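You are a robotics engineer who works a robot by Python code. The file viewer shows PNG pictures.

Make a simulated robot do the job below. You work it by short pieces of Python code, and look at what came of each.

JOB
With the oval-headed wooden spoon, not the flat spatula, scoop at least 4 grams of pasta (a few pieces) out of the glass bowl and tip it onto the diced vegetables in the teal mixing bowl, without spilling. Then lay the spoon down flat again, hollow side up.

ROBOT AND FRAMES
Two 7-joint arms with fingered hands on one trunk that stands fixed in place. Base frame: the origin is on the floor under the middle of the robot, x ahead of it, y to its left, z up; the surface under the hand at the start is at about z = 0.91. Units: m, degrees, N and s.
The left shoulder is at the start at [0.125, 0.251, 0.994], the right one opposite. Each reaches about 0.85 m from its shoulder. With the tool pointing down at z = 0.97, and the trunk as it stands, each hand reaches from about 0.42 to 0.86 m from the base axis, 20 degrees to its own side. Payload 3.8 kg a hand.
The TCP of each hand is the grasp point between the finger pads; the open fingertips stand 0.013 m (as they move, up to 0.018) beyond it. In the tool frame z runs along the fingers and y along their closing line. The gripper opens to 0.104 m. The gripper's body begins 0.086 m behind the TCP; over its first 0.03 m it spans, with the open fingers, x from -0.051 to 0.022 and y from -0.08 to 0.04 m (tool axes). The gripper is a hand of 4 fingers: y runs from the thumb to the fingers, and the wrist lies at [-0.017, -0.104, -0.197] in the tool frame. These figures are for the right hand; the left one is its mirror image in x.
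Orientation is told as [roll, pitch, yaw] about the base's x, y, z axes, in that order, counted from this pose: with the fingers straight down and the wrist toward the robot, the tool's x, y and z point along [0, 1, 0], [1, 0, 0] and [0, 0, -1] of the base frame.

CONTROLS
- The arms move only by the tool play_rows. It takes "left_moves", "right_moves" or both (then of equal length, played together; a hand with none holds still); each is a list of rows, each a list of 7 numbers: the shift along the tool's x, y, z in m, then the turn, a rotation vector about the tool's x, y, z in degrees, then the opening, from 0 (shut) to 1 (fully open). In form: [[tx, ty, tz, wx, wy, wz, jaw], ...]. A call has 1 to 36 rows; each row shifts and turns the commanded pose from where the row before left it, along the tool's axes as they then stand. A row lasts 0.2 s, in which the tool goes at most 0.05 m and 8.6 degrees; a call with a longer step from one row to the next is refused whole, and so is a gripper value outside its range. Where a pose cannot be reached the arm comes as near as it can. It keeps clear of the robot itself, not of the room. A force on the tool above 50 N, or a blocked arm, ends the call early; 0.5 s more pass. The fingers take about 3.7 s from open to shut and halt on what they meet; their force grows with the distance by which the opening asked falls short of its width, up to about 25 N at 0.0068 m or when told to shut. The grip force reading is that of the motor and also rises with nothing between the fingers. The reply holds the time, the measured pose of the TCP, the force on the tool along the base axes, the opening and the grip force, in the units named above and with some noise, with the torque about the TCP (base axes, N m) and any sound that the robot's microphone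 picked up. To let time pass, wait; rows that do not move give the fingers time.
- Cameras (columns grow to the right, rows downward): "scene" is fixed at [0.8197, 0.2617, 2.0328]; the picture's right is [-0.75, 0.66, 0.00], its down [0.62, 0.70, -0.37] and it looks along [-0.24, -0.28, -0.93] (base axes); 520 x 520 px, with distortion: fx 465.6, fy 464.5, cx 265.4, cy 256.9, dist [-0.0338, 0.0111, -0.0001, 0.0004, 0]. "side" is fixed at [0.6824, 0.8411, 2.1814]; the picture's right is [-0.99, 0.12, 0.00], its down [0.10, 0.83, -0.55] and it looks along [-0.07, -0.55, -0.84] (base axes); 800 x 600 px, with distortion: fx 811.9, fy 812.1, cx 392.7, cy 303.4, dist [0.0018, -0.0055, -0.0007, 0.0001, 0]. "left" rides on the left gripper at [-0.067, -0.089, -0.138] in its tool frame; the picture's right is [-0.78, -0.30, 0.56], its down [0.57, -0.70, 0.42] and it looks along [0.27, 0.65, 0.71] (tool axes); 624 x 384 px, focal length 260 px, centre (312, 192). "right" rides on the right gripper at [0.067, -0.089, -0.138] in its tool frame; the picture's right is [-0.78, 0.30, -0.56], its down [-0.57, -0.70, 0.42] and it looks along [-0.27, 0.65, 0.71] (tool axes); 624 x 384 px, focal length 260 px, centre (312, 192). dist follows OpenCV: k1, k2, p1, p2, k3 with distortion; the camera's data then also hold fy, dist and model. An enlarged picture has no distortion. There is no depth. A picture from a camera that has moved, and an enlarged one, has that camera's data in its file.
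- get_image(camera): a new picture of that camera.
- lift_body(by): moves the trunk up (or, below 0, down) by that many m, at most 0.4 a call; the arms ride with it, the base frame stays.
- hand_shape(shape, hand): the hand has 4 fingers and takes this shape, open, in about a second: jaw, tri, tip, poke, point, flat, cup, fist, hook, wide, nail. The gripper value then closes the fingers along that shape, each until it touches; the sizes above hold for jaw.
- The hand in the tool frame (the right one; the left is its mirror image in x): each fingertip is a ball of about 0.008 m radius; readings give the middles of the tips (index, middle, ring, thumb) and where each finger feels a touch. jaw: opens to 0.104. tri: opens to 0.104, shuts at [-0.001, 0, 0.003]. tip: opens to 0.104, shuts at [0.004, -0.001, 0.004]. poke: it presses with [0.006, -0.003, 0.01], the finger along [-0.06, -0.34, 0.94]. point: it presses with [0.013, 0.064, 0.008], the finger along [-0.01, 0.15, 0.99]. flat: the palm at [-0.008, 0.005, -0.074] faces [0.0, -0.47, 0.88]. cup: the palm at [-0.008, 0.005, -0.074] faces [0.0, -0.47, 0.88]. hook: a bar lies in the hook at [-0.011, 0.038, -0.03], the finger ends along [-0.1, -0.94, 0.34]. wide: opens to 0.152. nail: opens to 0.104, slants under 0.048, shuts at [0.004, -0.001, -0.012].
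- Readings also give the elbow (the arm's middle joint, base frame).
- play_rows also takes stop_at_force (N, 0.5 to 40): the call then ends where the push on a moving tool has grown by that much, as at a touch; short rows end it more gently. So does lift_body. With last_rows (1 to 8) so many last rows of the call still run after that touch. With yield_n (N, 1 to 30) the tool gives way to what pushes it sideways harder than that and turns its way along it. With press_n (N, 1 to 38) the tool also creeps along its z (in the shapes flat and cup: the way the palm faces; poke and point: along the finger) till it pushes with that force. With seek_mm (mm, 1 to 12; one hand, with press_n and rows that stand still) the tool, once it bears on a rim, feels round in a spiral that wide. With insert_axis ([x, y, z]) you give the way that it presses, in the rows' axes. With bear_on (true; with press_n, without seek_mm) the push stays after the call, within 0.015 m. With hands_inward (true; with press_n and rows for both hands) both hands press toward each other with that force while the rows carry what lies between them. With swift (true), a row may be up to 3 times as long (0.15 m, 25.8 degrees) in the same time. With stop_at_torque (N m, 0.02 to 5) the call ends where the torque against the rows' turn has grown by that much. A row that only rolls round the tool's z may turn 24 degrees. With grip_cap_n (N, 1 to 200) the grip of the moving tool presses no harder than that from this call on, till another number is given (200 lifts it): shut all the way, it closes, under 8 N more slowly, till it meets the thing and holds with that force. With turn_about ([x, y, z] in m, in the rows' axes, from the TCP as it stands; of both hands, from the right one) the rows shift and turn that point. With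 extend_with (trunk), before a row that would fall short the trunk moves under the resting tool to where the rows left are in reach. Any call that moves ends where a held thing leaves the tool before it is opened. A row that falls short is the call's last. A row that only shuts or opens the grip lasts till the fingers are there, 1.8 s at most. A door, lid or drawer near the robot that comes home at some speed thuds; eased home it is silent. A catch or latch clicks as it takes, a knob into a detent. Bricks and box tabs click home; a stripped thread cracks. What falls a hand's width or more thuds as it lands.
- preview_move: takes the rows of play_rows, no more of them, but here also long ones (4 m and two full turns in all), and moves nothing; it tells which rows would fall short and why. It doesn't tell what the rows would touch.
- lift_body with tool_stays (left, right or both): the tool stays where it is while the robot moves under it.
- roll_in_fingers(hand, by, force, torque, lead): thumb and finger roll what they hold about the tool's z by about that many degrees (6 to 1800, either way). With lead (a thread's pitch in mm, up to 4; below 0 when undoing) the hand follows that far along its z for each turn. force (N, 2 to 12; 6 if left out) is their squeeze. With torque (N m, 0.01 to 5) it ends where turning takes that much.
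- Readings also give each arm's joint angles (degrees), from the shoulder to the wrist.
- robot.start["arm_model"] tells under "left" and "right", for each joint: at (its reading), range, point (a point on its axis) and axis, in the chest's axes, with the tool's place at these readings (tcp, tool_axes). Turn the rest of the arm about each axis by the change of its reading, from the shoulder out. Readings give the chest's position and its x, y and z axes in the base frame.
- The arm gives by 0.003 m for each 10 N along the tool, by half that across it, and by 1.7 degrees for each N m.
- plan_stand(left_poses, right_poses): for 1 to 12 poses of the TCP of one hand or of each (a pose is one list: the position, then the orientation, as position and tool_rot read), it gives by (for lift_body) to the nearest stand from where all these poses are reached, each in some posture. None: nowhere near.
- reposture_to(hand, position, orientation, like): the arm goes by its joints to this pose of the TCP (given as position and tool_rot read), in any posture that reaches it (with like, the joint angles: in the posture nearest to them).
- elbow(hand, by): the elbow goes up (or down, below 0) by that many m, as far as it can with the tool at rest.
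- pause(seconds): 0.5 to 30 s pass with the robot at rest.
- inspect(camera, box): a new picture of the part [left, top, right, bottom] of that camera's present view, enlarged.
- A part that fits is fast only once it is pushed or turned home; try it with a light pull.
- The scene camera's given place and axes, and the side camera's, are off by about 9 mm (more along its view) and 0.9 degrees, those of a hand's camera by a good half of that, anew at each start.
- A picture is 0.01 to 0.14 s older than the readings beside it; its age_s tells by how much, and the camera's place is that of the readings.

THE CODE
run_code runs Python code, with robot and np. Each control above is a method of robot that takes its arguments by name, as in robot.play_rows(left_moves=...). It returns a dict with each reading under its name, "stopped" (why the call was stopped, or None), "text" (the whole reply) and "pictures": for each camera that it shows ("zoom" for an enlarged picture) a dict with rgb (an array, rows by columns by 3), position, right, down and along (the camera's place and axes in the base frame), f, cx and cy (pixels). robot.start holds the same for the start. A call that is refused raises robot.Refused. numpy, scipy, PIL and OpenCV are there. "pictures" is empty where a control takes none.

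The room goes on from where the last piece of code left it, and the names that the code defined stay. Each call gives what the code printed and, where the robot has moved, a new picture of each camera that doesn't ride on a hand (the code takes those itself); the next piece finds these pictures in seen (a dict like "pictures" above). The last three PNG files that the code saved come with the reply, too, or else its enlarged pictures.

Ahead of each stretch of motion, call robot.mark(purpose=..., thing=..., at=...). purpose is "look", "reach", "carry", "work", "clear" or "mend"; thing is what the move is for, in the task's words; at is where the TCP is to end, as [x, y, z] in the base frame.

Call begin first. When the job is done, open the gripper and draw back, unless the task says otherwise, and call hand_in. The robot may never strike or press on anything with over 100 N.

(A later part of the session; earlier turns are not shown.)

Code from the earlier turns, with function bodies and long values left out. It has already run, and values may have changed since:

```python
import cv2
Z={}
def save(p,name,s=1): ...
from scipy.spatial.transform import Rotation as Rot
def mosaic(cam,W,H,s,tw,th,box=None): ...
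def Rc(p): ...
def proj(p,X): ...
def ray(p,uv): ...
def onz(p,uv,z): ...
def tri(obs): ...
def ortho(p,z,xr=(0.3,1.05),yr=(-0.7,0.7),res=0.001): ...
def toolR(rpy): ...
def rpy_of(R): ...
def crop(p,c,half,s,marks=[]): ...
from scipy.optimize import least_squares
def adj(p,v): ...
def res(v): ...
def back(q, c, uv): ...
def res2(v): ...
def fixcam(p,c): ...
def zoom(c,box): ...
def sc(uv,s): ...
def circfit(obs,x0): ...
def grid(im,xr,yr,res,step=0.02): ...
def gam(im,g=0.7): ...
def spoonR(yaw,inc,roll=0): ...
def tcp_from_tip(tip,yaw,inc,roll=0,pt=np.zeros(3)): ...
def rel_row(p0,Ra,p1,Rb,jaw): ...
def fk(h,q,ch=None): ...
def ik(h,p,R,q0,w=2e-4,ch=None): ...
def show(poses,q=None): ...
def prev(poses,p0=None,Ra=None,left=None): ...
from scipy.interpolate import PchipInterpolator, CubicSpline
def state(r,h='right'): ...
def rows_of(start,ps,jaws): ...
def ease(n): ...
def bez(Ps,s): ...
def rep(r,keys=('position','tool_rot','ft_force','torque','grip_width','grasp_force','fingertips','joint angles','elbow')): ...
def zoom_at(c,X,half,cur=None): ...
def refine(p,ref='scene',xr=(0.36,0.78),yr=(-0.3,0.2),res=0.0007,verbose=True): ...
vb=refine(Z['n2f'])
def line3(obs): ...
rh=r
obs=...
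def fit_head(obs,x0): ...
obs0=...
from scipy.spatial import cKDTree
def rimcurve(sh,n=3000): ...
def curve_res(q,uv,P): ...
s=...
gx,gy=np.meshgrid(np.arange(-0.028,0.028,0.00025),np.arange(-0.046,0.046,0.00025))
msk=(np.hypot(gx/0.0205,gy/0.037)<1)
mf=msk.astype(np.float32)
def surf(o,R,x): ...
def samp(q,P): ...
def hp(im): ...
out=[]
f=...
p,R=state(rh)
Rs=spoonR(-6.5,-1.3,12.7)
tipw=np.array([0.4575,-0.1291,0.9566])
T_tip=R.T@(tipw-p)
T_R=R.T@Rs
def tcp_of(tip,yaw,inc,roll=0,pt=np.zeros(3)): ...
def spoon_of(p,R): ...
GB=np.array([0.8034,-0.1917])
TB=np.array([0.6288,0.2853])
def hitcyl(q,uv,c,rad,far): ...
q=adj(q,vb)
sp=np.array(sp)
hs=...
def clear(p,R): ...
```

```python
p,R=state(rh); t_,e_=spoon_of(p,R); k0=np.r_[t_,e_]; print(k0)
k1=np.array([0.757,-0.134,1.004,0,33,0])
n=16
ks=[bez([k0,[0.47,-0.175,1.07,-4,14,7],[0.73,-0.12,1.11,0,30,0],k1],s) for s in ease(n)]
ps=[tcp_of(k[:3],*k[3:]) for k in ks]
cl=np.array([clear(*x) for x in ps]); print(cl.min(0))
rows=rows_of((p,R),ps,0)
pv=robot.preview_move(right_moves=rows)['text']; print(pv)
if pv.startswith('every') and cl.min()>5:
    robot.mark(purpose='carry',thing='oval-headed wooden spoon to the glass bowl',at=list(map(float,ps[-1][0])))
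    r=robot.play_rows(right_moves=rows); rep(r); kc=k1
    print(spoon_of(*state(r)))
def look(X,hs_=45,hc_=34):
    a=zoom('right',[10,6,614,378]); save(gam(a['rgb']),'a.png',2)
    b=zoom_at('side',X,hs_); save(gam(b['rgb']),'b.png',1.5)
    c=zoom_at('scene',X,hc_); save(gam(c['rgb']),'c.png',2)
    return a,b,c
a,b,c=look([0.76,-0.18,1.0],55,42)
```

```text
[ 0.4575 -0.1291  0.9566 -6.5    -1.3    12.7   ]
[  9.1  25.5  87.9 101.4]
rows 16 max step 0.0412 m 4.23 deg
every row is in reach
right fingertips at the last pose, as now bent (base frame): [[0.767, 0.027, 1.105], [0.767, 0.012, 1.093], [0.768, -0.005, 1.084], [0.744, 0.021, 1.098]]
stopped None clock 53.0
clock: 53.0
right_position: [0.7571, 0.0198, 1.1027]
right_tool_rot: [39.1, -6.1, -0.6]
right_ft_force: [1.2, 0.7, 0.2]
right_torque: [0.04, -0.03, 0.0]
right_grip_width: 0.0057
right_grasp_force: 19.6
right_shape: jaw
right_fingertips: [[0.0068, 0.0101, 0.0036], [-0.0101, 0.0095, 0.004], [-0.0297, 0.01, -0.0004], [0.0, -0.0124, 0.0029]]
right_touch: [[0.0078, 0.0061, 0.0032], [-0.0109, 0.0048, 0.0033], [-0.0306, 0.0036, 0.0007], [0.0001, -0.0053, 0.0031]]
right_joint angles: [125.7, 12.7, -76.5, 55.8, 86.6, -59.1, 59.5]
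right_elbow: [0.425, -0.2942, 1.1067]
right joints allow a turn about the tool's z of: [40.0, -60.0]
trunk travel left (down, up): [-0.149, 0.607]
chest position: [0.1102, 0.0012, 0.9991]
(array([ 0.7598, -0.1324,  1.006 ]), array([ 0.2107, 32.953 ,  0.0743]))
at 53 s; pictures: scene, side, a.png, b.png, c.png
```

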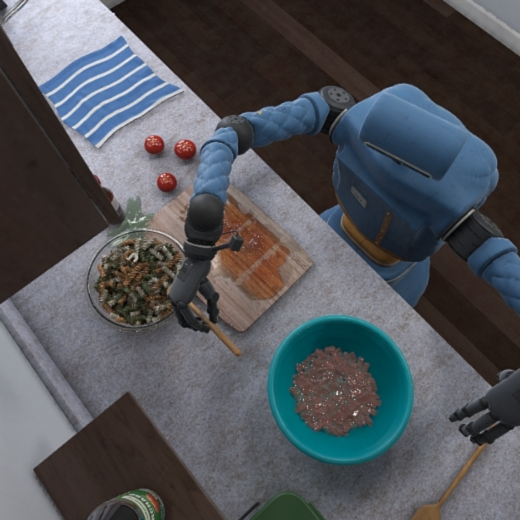

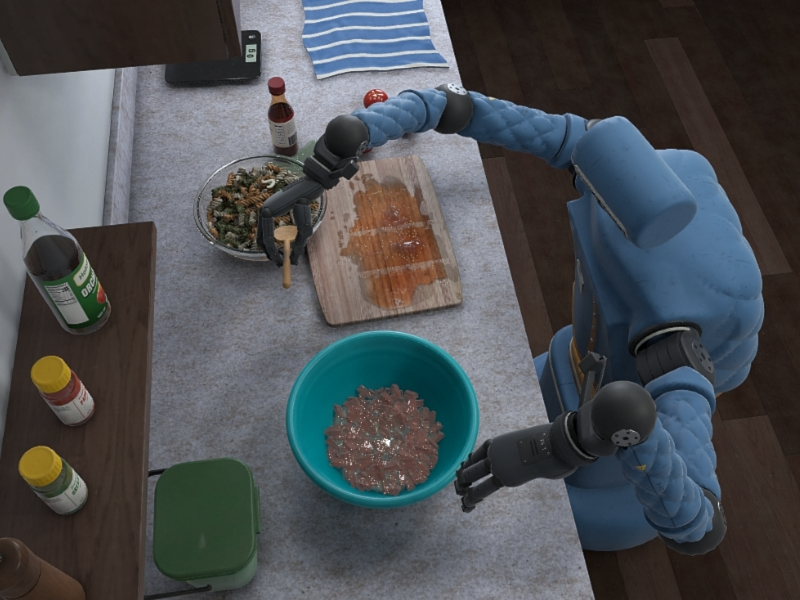

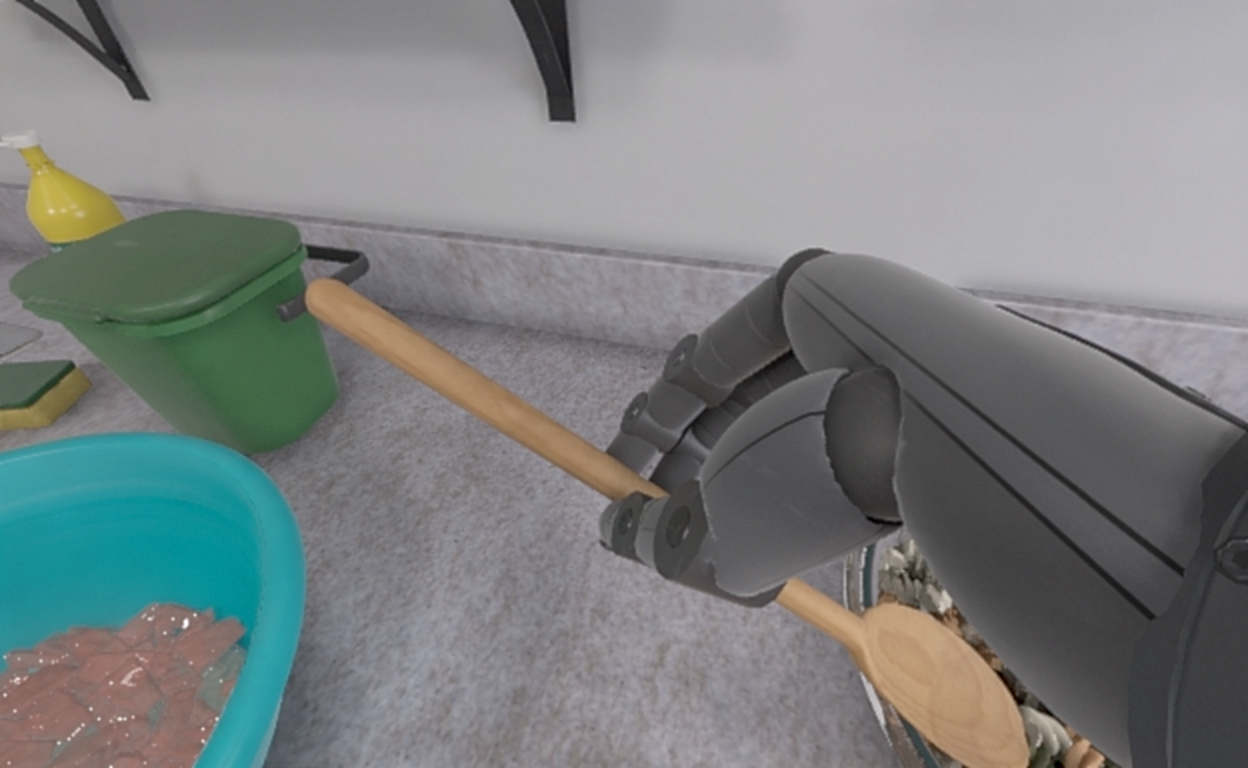

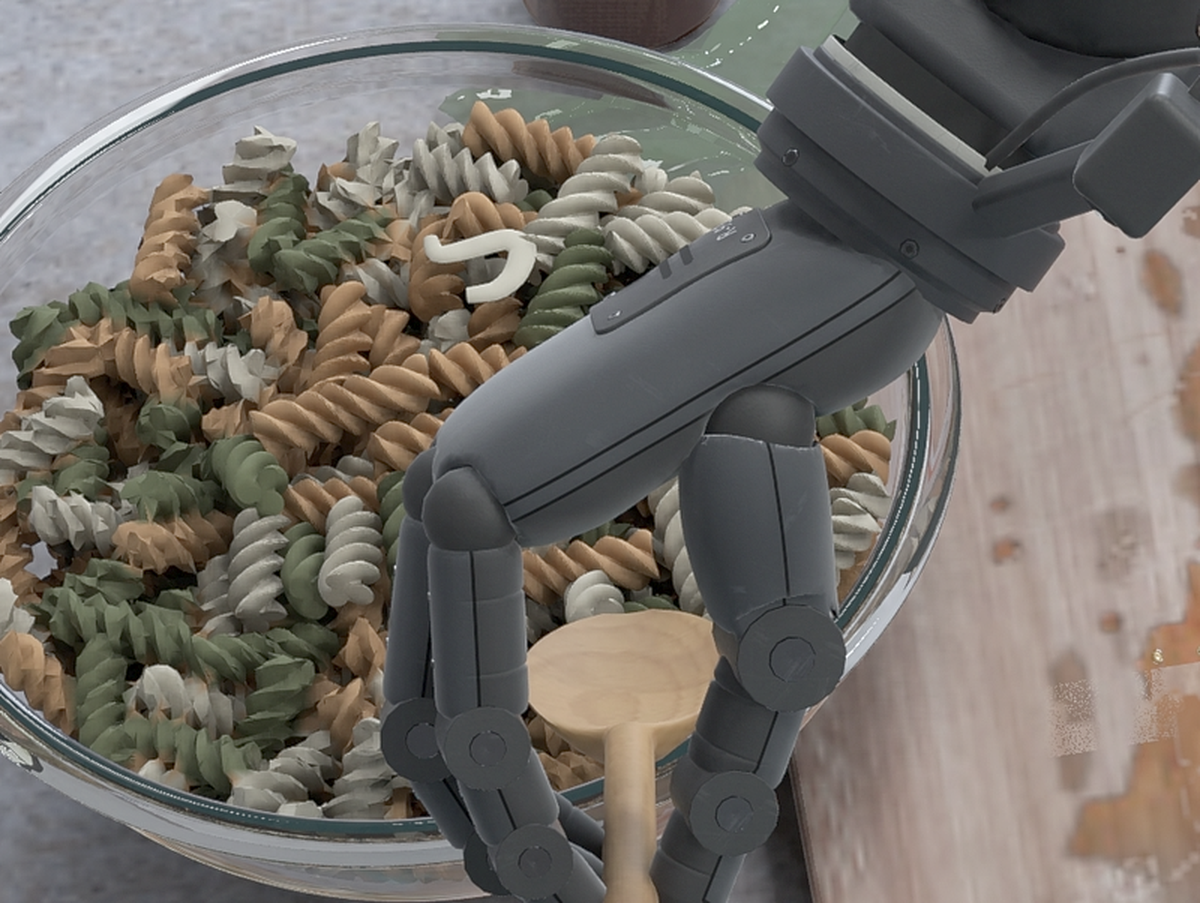

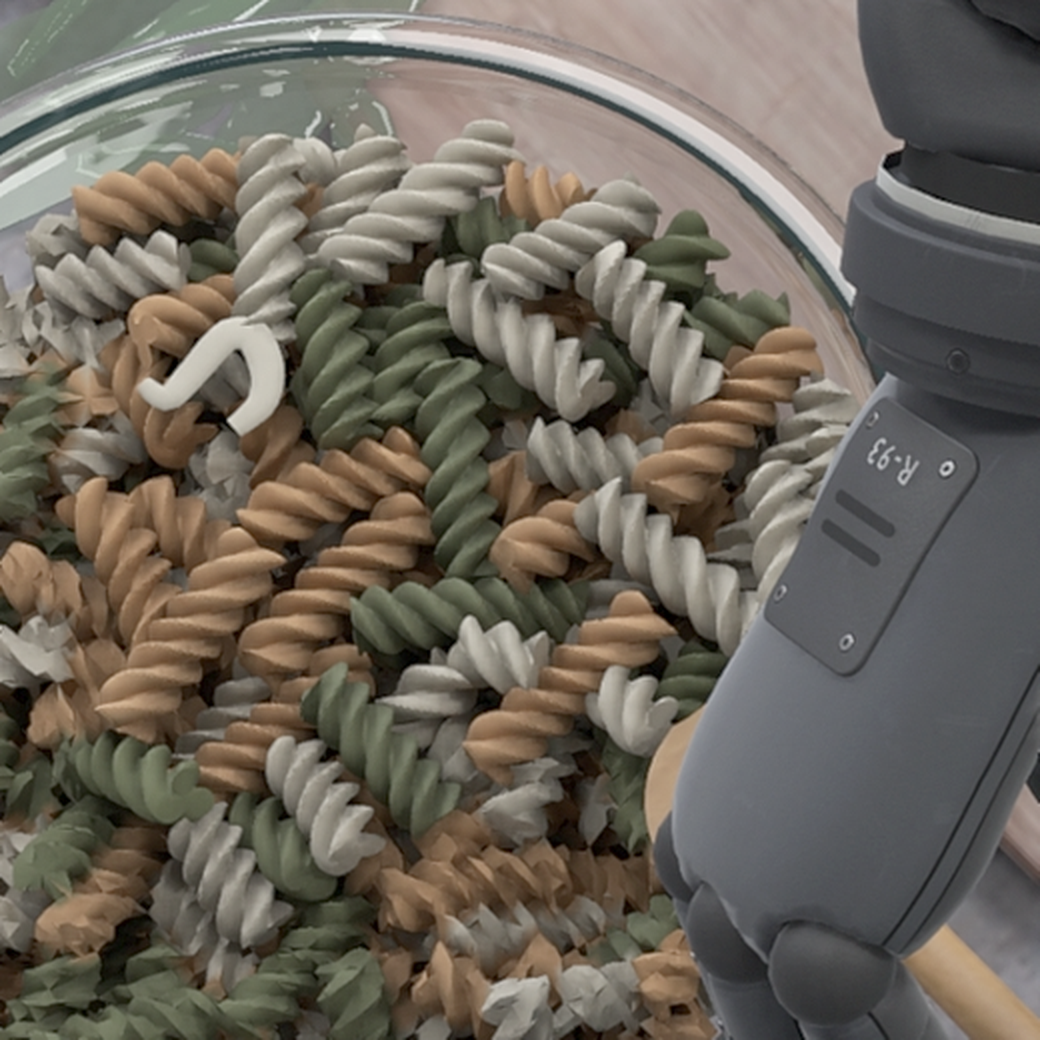

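```python
def keypath(keys,ts,n,e=True):
    f=PchipInterpolator(ts,np.array(keys,float)); t=np.arange(1,n+1)/n
    if e: t=0.5*t+0.5*t*t*(3-2*t)
    return f(t*ts[-1])
def go(keys,ts,n,pt=np.zeros(3),minclear=1.0,dry=False,**kw):
    global r
    p,R=state(r); t_,e_=spoon_of(p,R); k0=np.r_[t_+spoonR(*e_)@pt,e_]
    ks=keypath([k0]+list(keys),[0]+list(ts),n)
    ps=[tcp_of(k[:3],*k[3:],pt=pt) for k in ks]
    cl=np.array([clear(*x) for x in ps]); print('clear',cl.min(0))
    rows=rows_of((p,R),ps,0)
    pv=robot.preview_move(right_moves=rows)['text'].split('\n')[0]; print(pv)
    if dry or not pv.startswith('every') or cl.min()<minclear: print('NOT RUN'); return ps
    r=robot.play_rows(right_moves=rows,**kw); rep(r); print(spoon_of(*state(r))); return ps
robot.mark(purpose='work',thing='pasta in the glass bowl',at=[0.753,-0.068,1.032])
ps=go([(0.758,-0.132,0.9935,0,37,0),(0.757,-0.150,0.9865,0,33,0),(0.756,-0.172,0.984,0,26.5,0)],[1,2.3,3.8],11,stop_at_force=2.5)
a,b,c=look([0.76,-0.19,1.0],55,42)
```

```text
clear [  1.8 106.1  42.4 142.6]
rows 11 max step 0.0080 m 1.75 deg
every row is in reach
stopped None clock 56.0
clock: 56.0
right_position: [0.7518, -0.0114, 1.0619]
right_tool_rot: [32.5, -5.8, 0.0]
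right_ft_force: [-1.0, 0.4, -0.2]
right_torque: [-0.02, 0.01, -0.01]
right_grip_width: 0.0051
right_grasp_force: 20.3
right_shape: jaw
right_fingertips: [[0.0068, 0.0101, 0.0036], [-0.0101, 0.0095, 0.004], [-0.0297, 0.01, -0.0004], [0.0, -0.0124, 0.0029]]
right_touch: [[0.0077, 0.0053, 0.0026], [-0.0111, 0.0043, 0.0022], [-0.0295, 0.0048, 0.0001], [-0.0004, -0.0061, 0.003]]
right_joint angles: [124.9, 17.7, -80.7, 63.2, 85.1, -60.1, 59.5]
right_elbow: [0.4242, -0.3214, 1.0998]
right joints allow a turn about the tool's z of: [50.0, -70.0]
trunk travel left (down, up): [-0.149, 0.607]
chest position: [0.1101, 0.0012, 0.9993]
(array([ 0.7538, -0.1737,  0.9832]), array([-0.0694, 26.3906, -0.3192]))
at 57 s; pictures: scene, side, a.png, b.png, c.png
```

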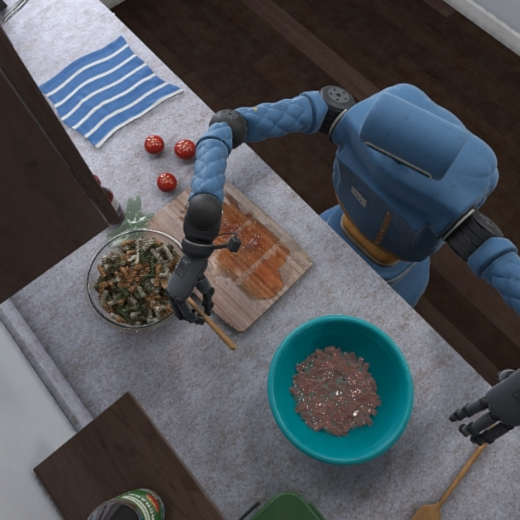

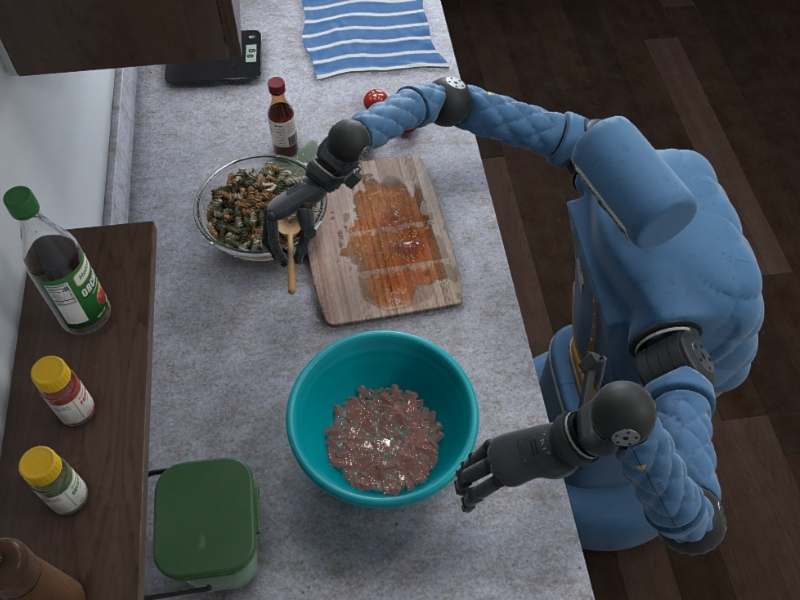

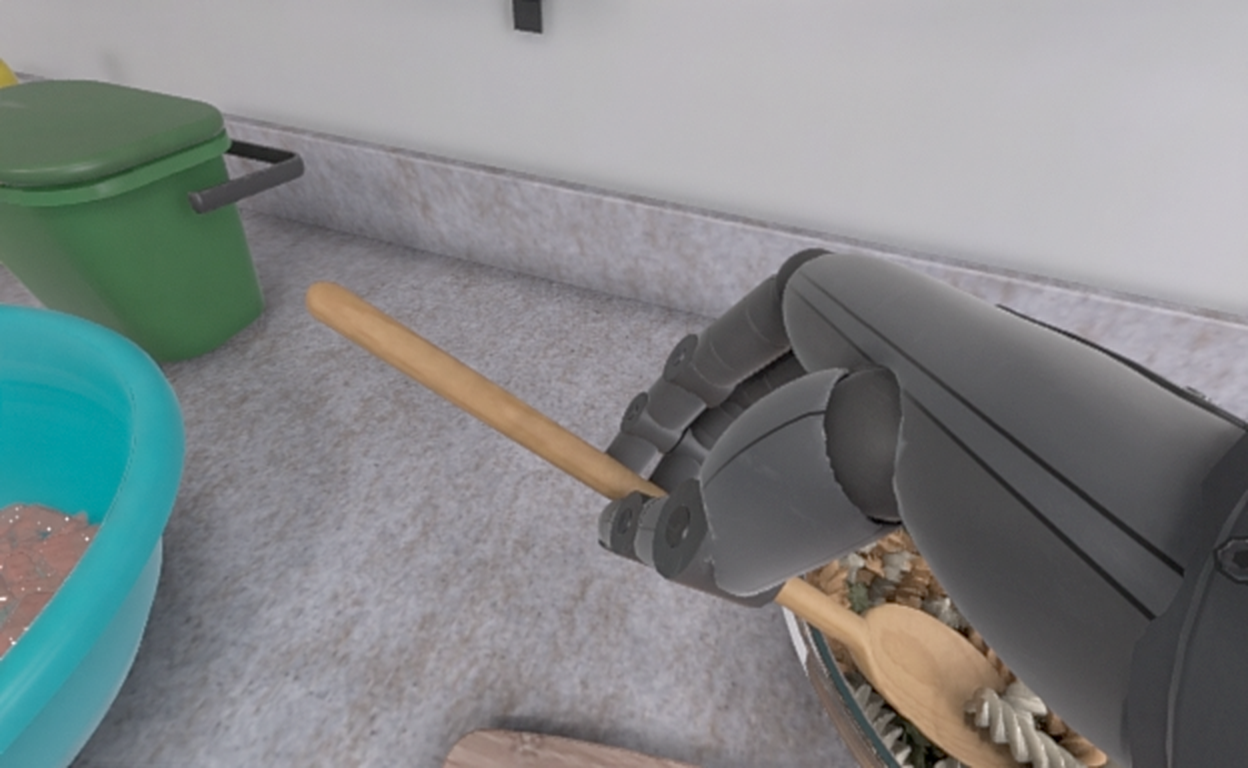

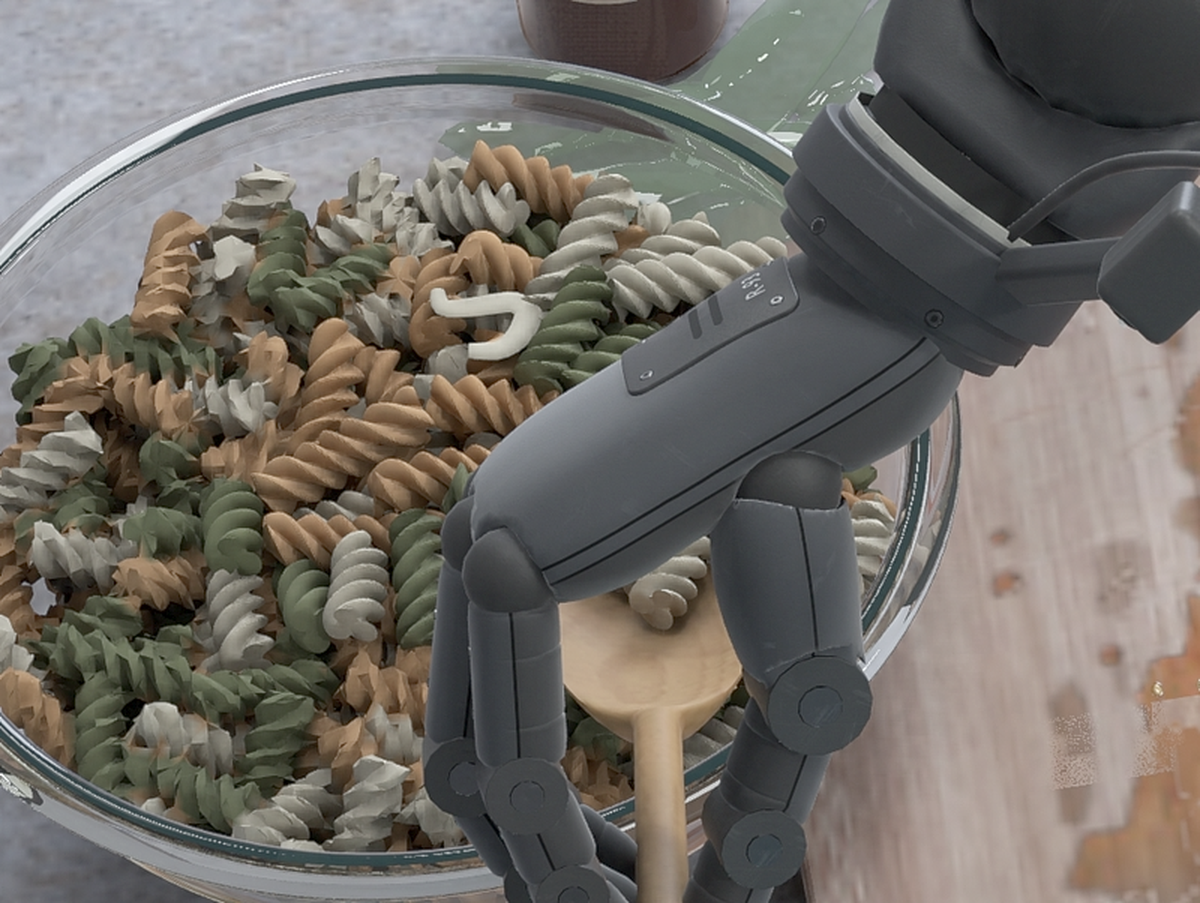

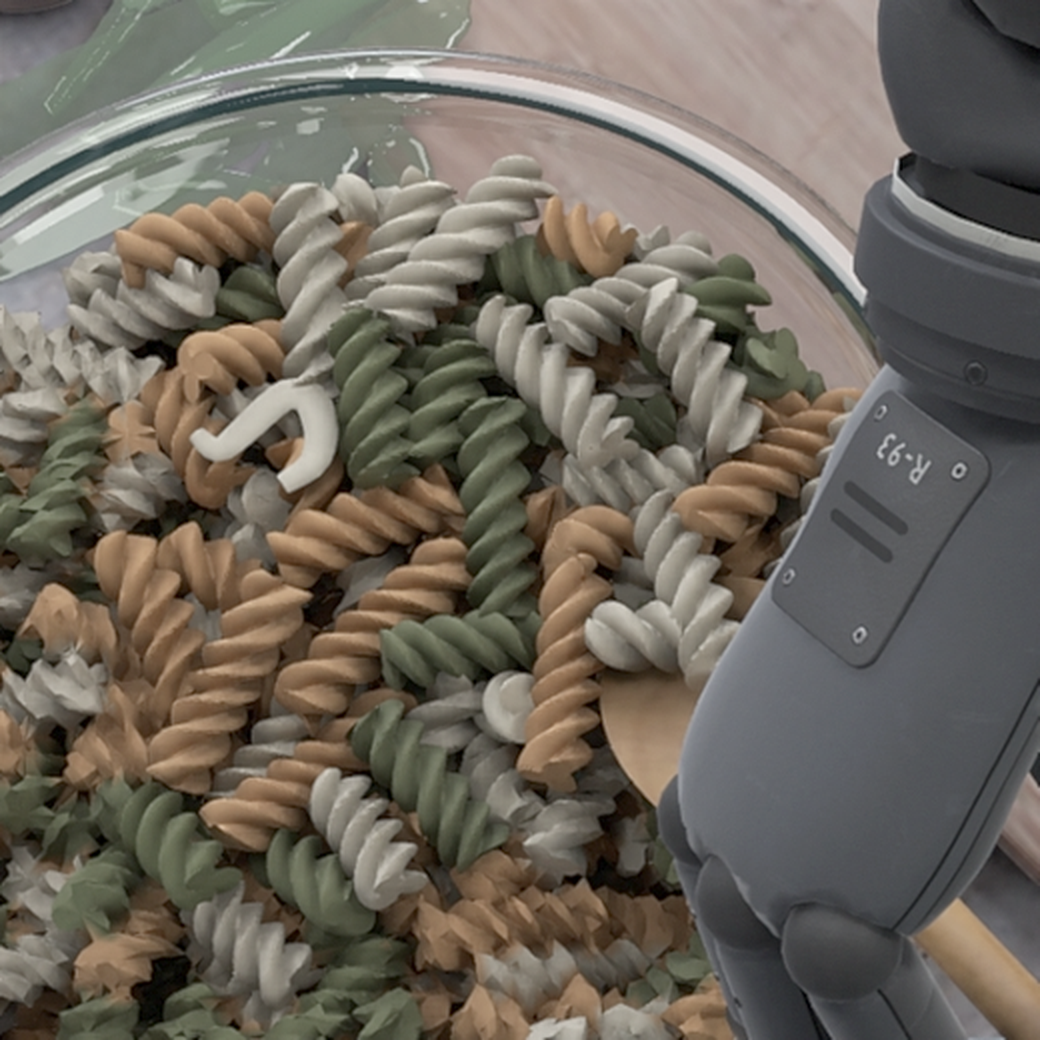

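```python
ps=go([(0.7545,-0.195,0.9815,0,22,0),(0.755,-0.218,0.9815,0,19,0)],[1,2],8,stop_at_force=2.5)
a,b,c=look([0.76,-0.21,1.0],55,42)
```

```text
clear [  6.2 100.2   6.2 155.8]
rows 8 max step 0.0065 m 1.24 deg
every row is in reach
stopped None clock 62.8
clock: 62.8
right_position: [0.7544, -0.047, 1.0392]
right_tool_rot: [25.3, -6.3, 0.6]
right_ft_force: [-0.4, 0.6, 0.2]
right_torque: [-0.03, 0.02, -0.04]
right_grip_width: 0.0053
right_grasp_force: 19.9
right_shape: jaw
right_fingertips: [[0.0076, 0.0109, 0.0043], [-0.0108, 0.0106, 0.0023], [-0.03, 0.0092, 0.0014], [0.0004, -0.0122, 0.0029]]
right_touch: [[0.0079, 0.0063, 0.0041], [-0.0109, 0.0043, 0.003], [-0.0296, 0.0034, -0.0003], [-0.0003, -0.0055, 0.0037]]
right_joint angles: [124.7, 20.8, -82.5, 66.3, 82.7, -63.0, 56.4]
right_elbow: [0.4171, -0.3404, 1.0957]
right joints allow a turn about the tool's z of: [60.0, -70.0]
trunk travel left (down, up): [-0.149, 0.607]
chest position: [0.1101, 0.0011, 0.9993]
(array([ 0.7565, -0.2178,  0.9814]), array([-0.0013, 19.2338,  0.2676]))
at 64 s; pictures: scene, side, a.png, b.png, c.png
```

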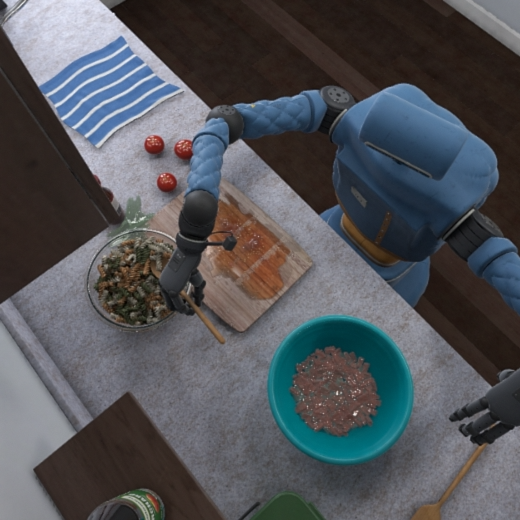

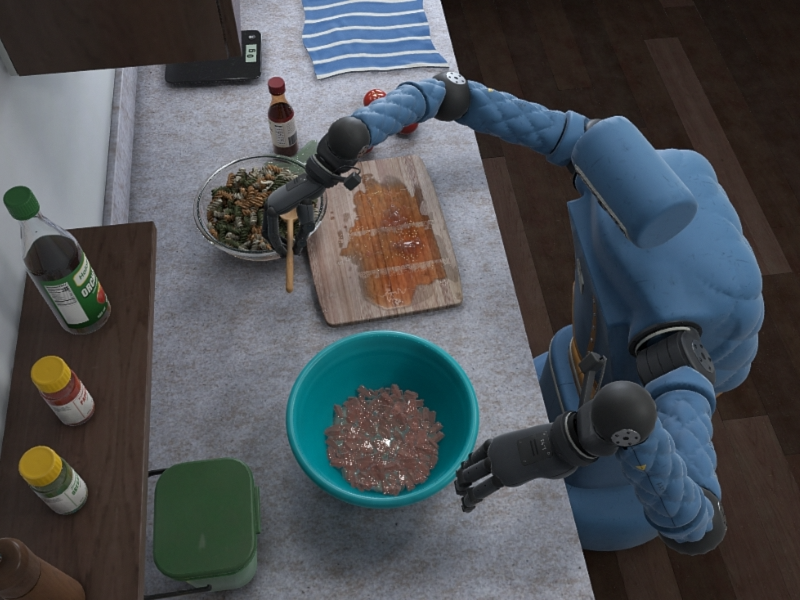

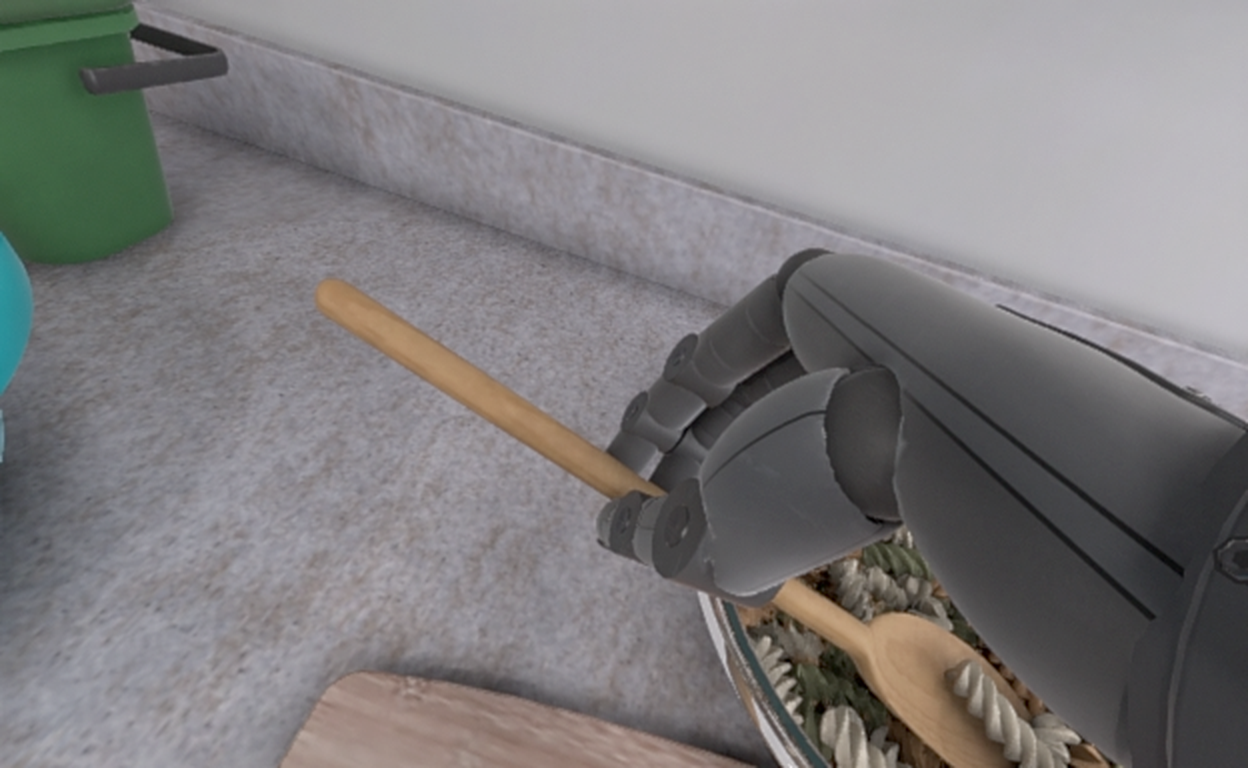

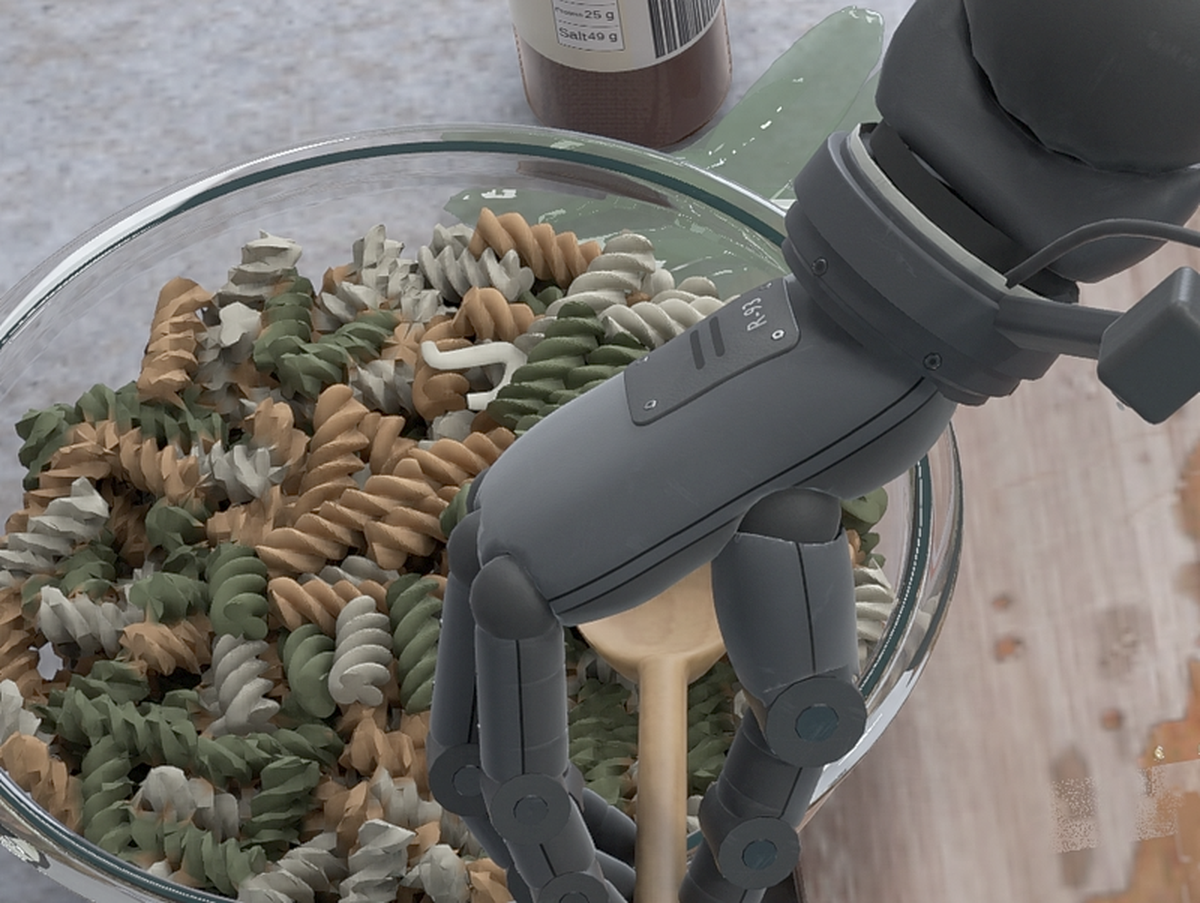

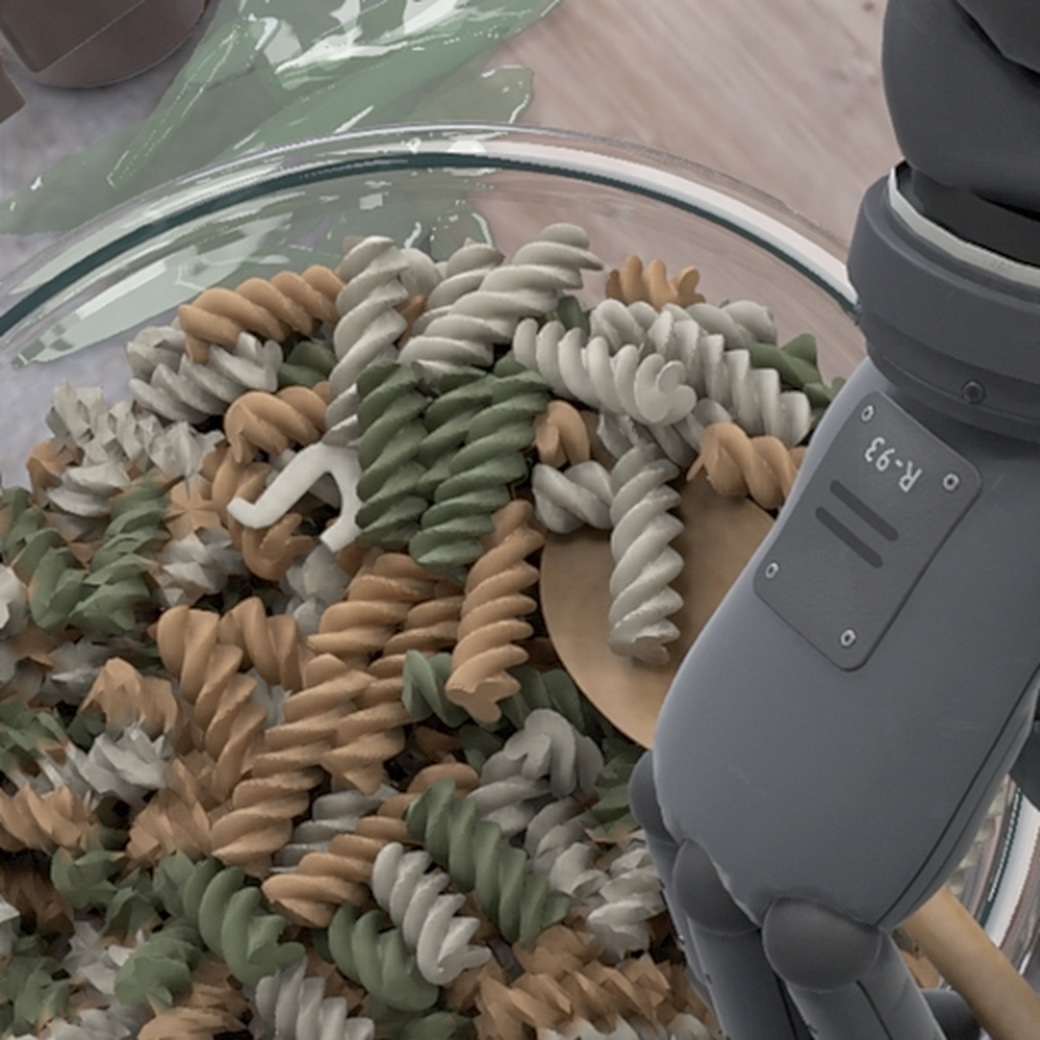

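```python
ps=go([(0.759,-0.233,0.9825,1.5,17,0),(0.762,-0.247,0.986,3,15,0)],[1,2],7,stop_at_force=2.5)
a,b,c=look([0.76,-0.225,1.0],55,42)
```

```text
clear [  8.5 109.7   3.9 188.7]
rows 7 max step 0.0049 m 0.92 deg
every row is in reach
stopped None clock 69.3
clock: 69.3
right_position: [0.7507, -0.0735, 1.0294]
right_tool_rot: [20.8, -6.1, 4.4]
right_ft_force: [-0.9, 0.3, 0.1]
right_torque: [-0.05, -0.03, 0.0]
right_grip_width: 0.0054
right_grasp_force: 19.8
right_shape: jaw
right_fingertips: [[0.0076, 0.0109, 0.0043], [-0.0108, 0.0103, 0.0042], [-0.03, 0.0092, 0.0014], [0.0001, -0.0126, 0.0031]]
right_touch: [[0.0075, 0.0059, 0.0041], [-0.0111, 0.0037, 0.0029], [-0.0304, 0.0029, -0.0003], [-0.0002, -0.0061, 0.0026]]
right_joint angles: [125.5, 23.3, -84.2, 67.0, 85.6, -64.0, 49.3]
right_elbow: [0.4142, -0.3507, 1.0964]
right joints allow a turn about the tool's z of: [60.0, -60.0]
trunk travel left (down, up): [-0.149, 0.607]
chest position: [0.1105, 0.0018, 0.9974]
(array([ 0.7628, -0.2479,  0.9851]), array([ 3.272 , 14.7576,  0.1292]))
at 70 s; pictures: scene, side, a.png, b.png, c.png
```

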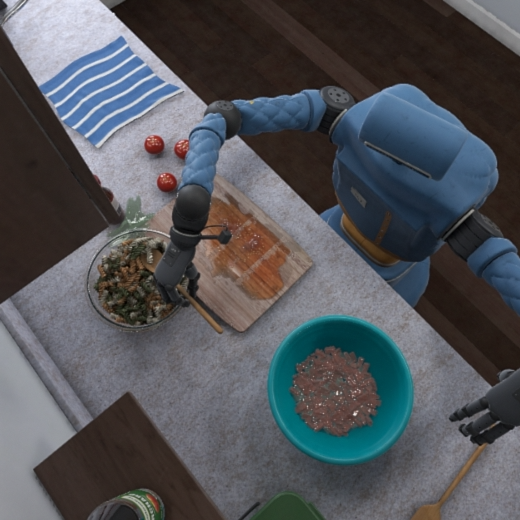

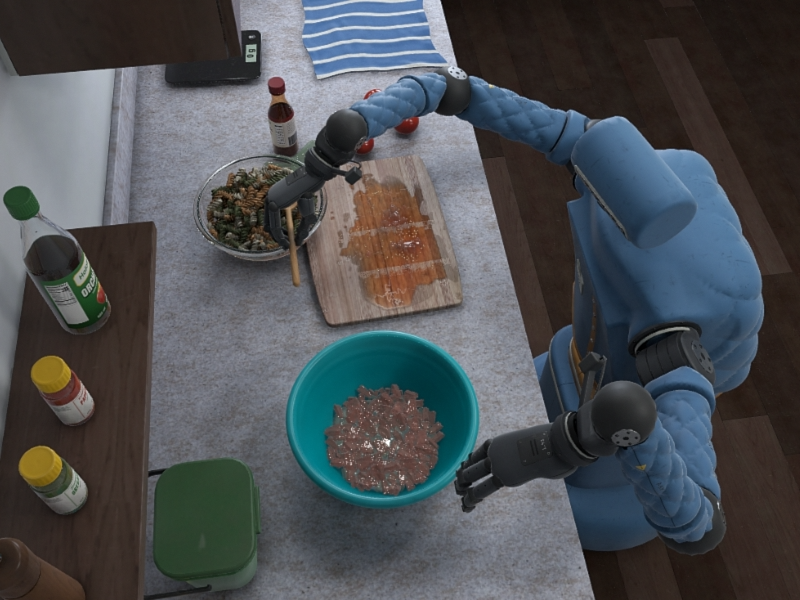

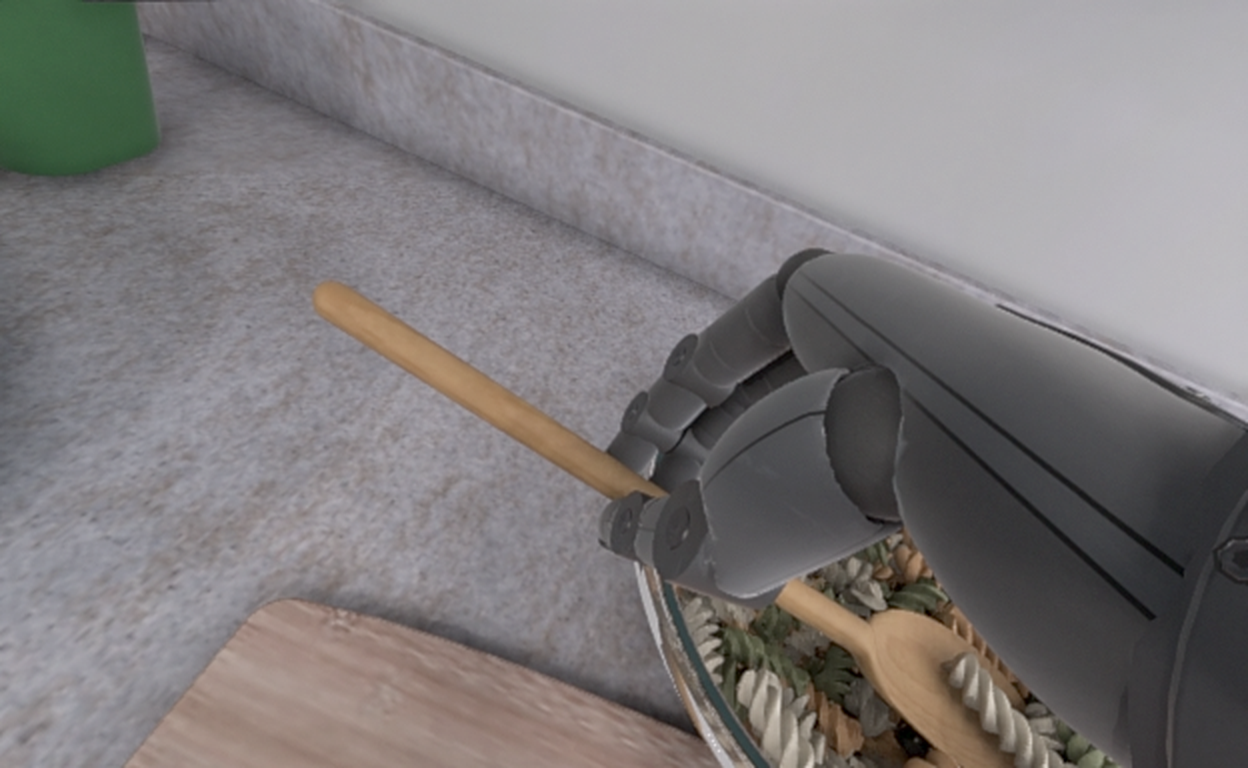

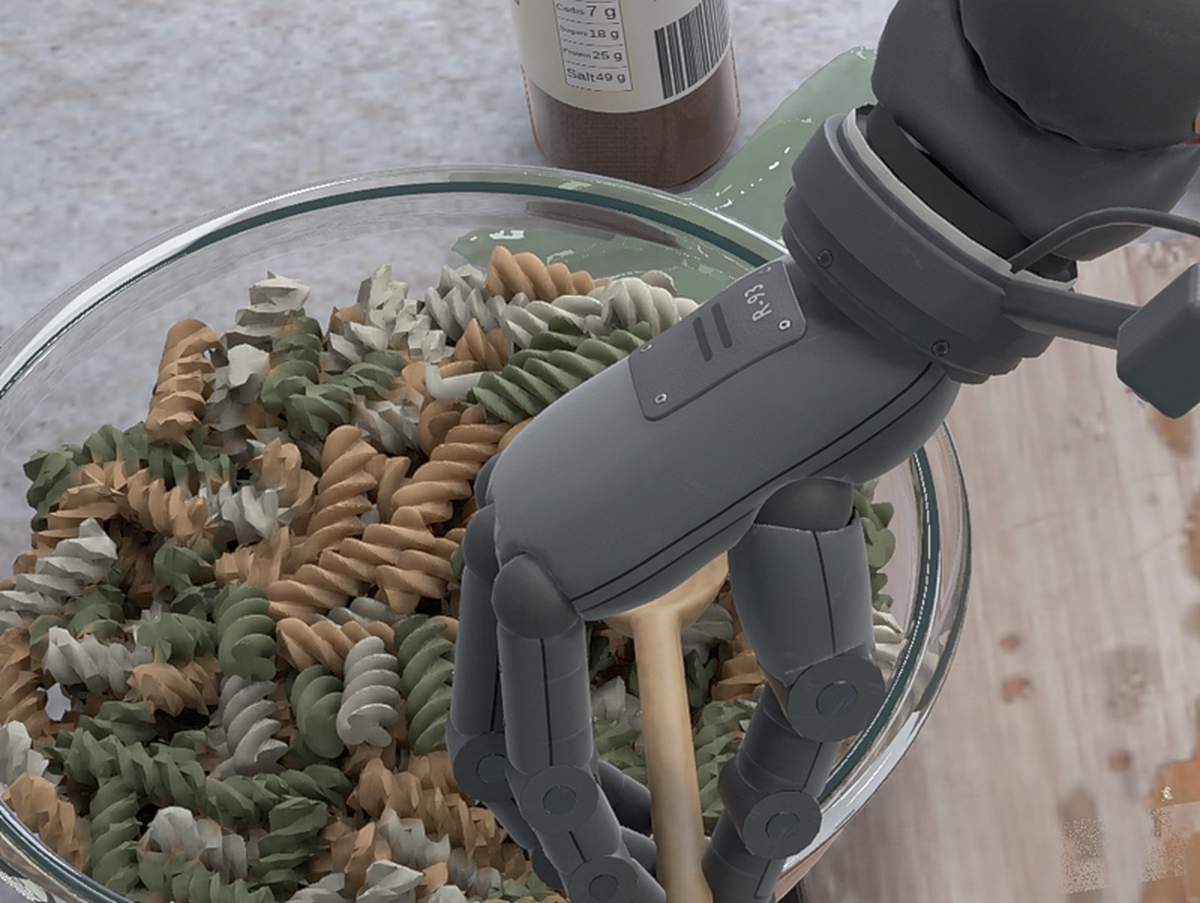

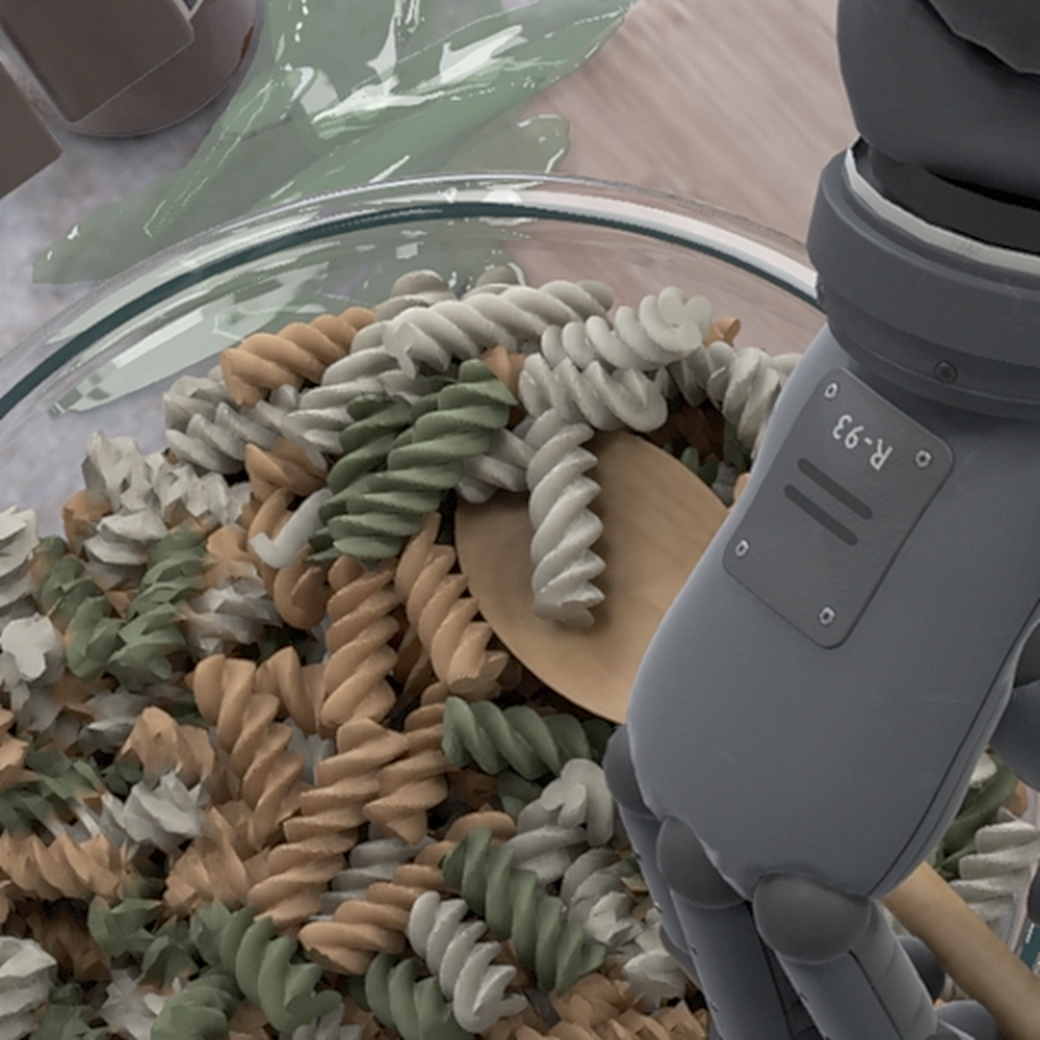

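```python
def spoon_outline(p,R):
    P=rimcurve([0.024,0.042,0,0,1],60)+[0,0.0405,0]
    return p+(T_tip+P@T_R.T)@R.T
def over(q,P,col=(255,0,255),s=2,g=0.7):
    im=cv2.resize(gam(q['rgb'],g),None,fx=s,fy=s,interpolation=cv2.INTER_CUBIC)
    for Pi in P: cv2.polylines(im,[np.round((proj(q,Pi)+0.5)*s-0.5).astype(np.int32)],False,col,1)
    return im
th=np.linspace(0,2*np.pi,200); ring=lambda rr,z: np.c_[GB[0]+rr*np.cos(th),GB[1]+rr*np.sin(th),np.full(200,z)]
c2=zoom_at('scene',[0.765,-0.245,1.0],26); b2=zoom_at('side',[0.775,-0.26,1.0],34); a2=zoom('right',[425,290,575,384])
so=spoon_outline(*state(r))
save(over(c2,[so]),'a.png'); save(over(b2,[so],s=1.5),'b.png'); save(over(a2,[so]),'c.png')
```

```text
at 74 s; pictures: a.png, b.png, c.png
```

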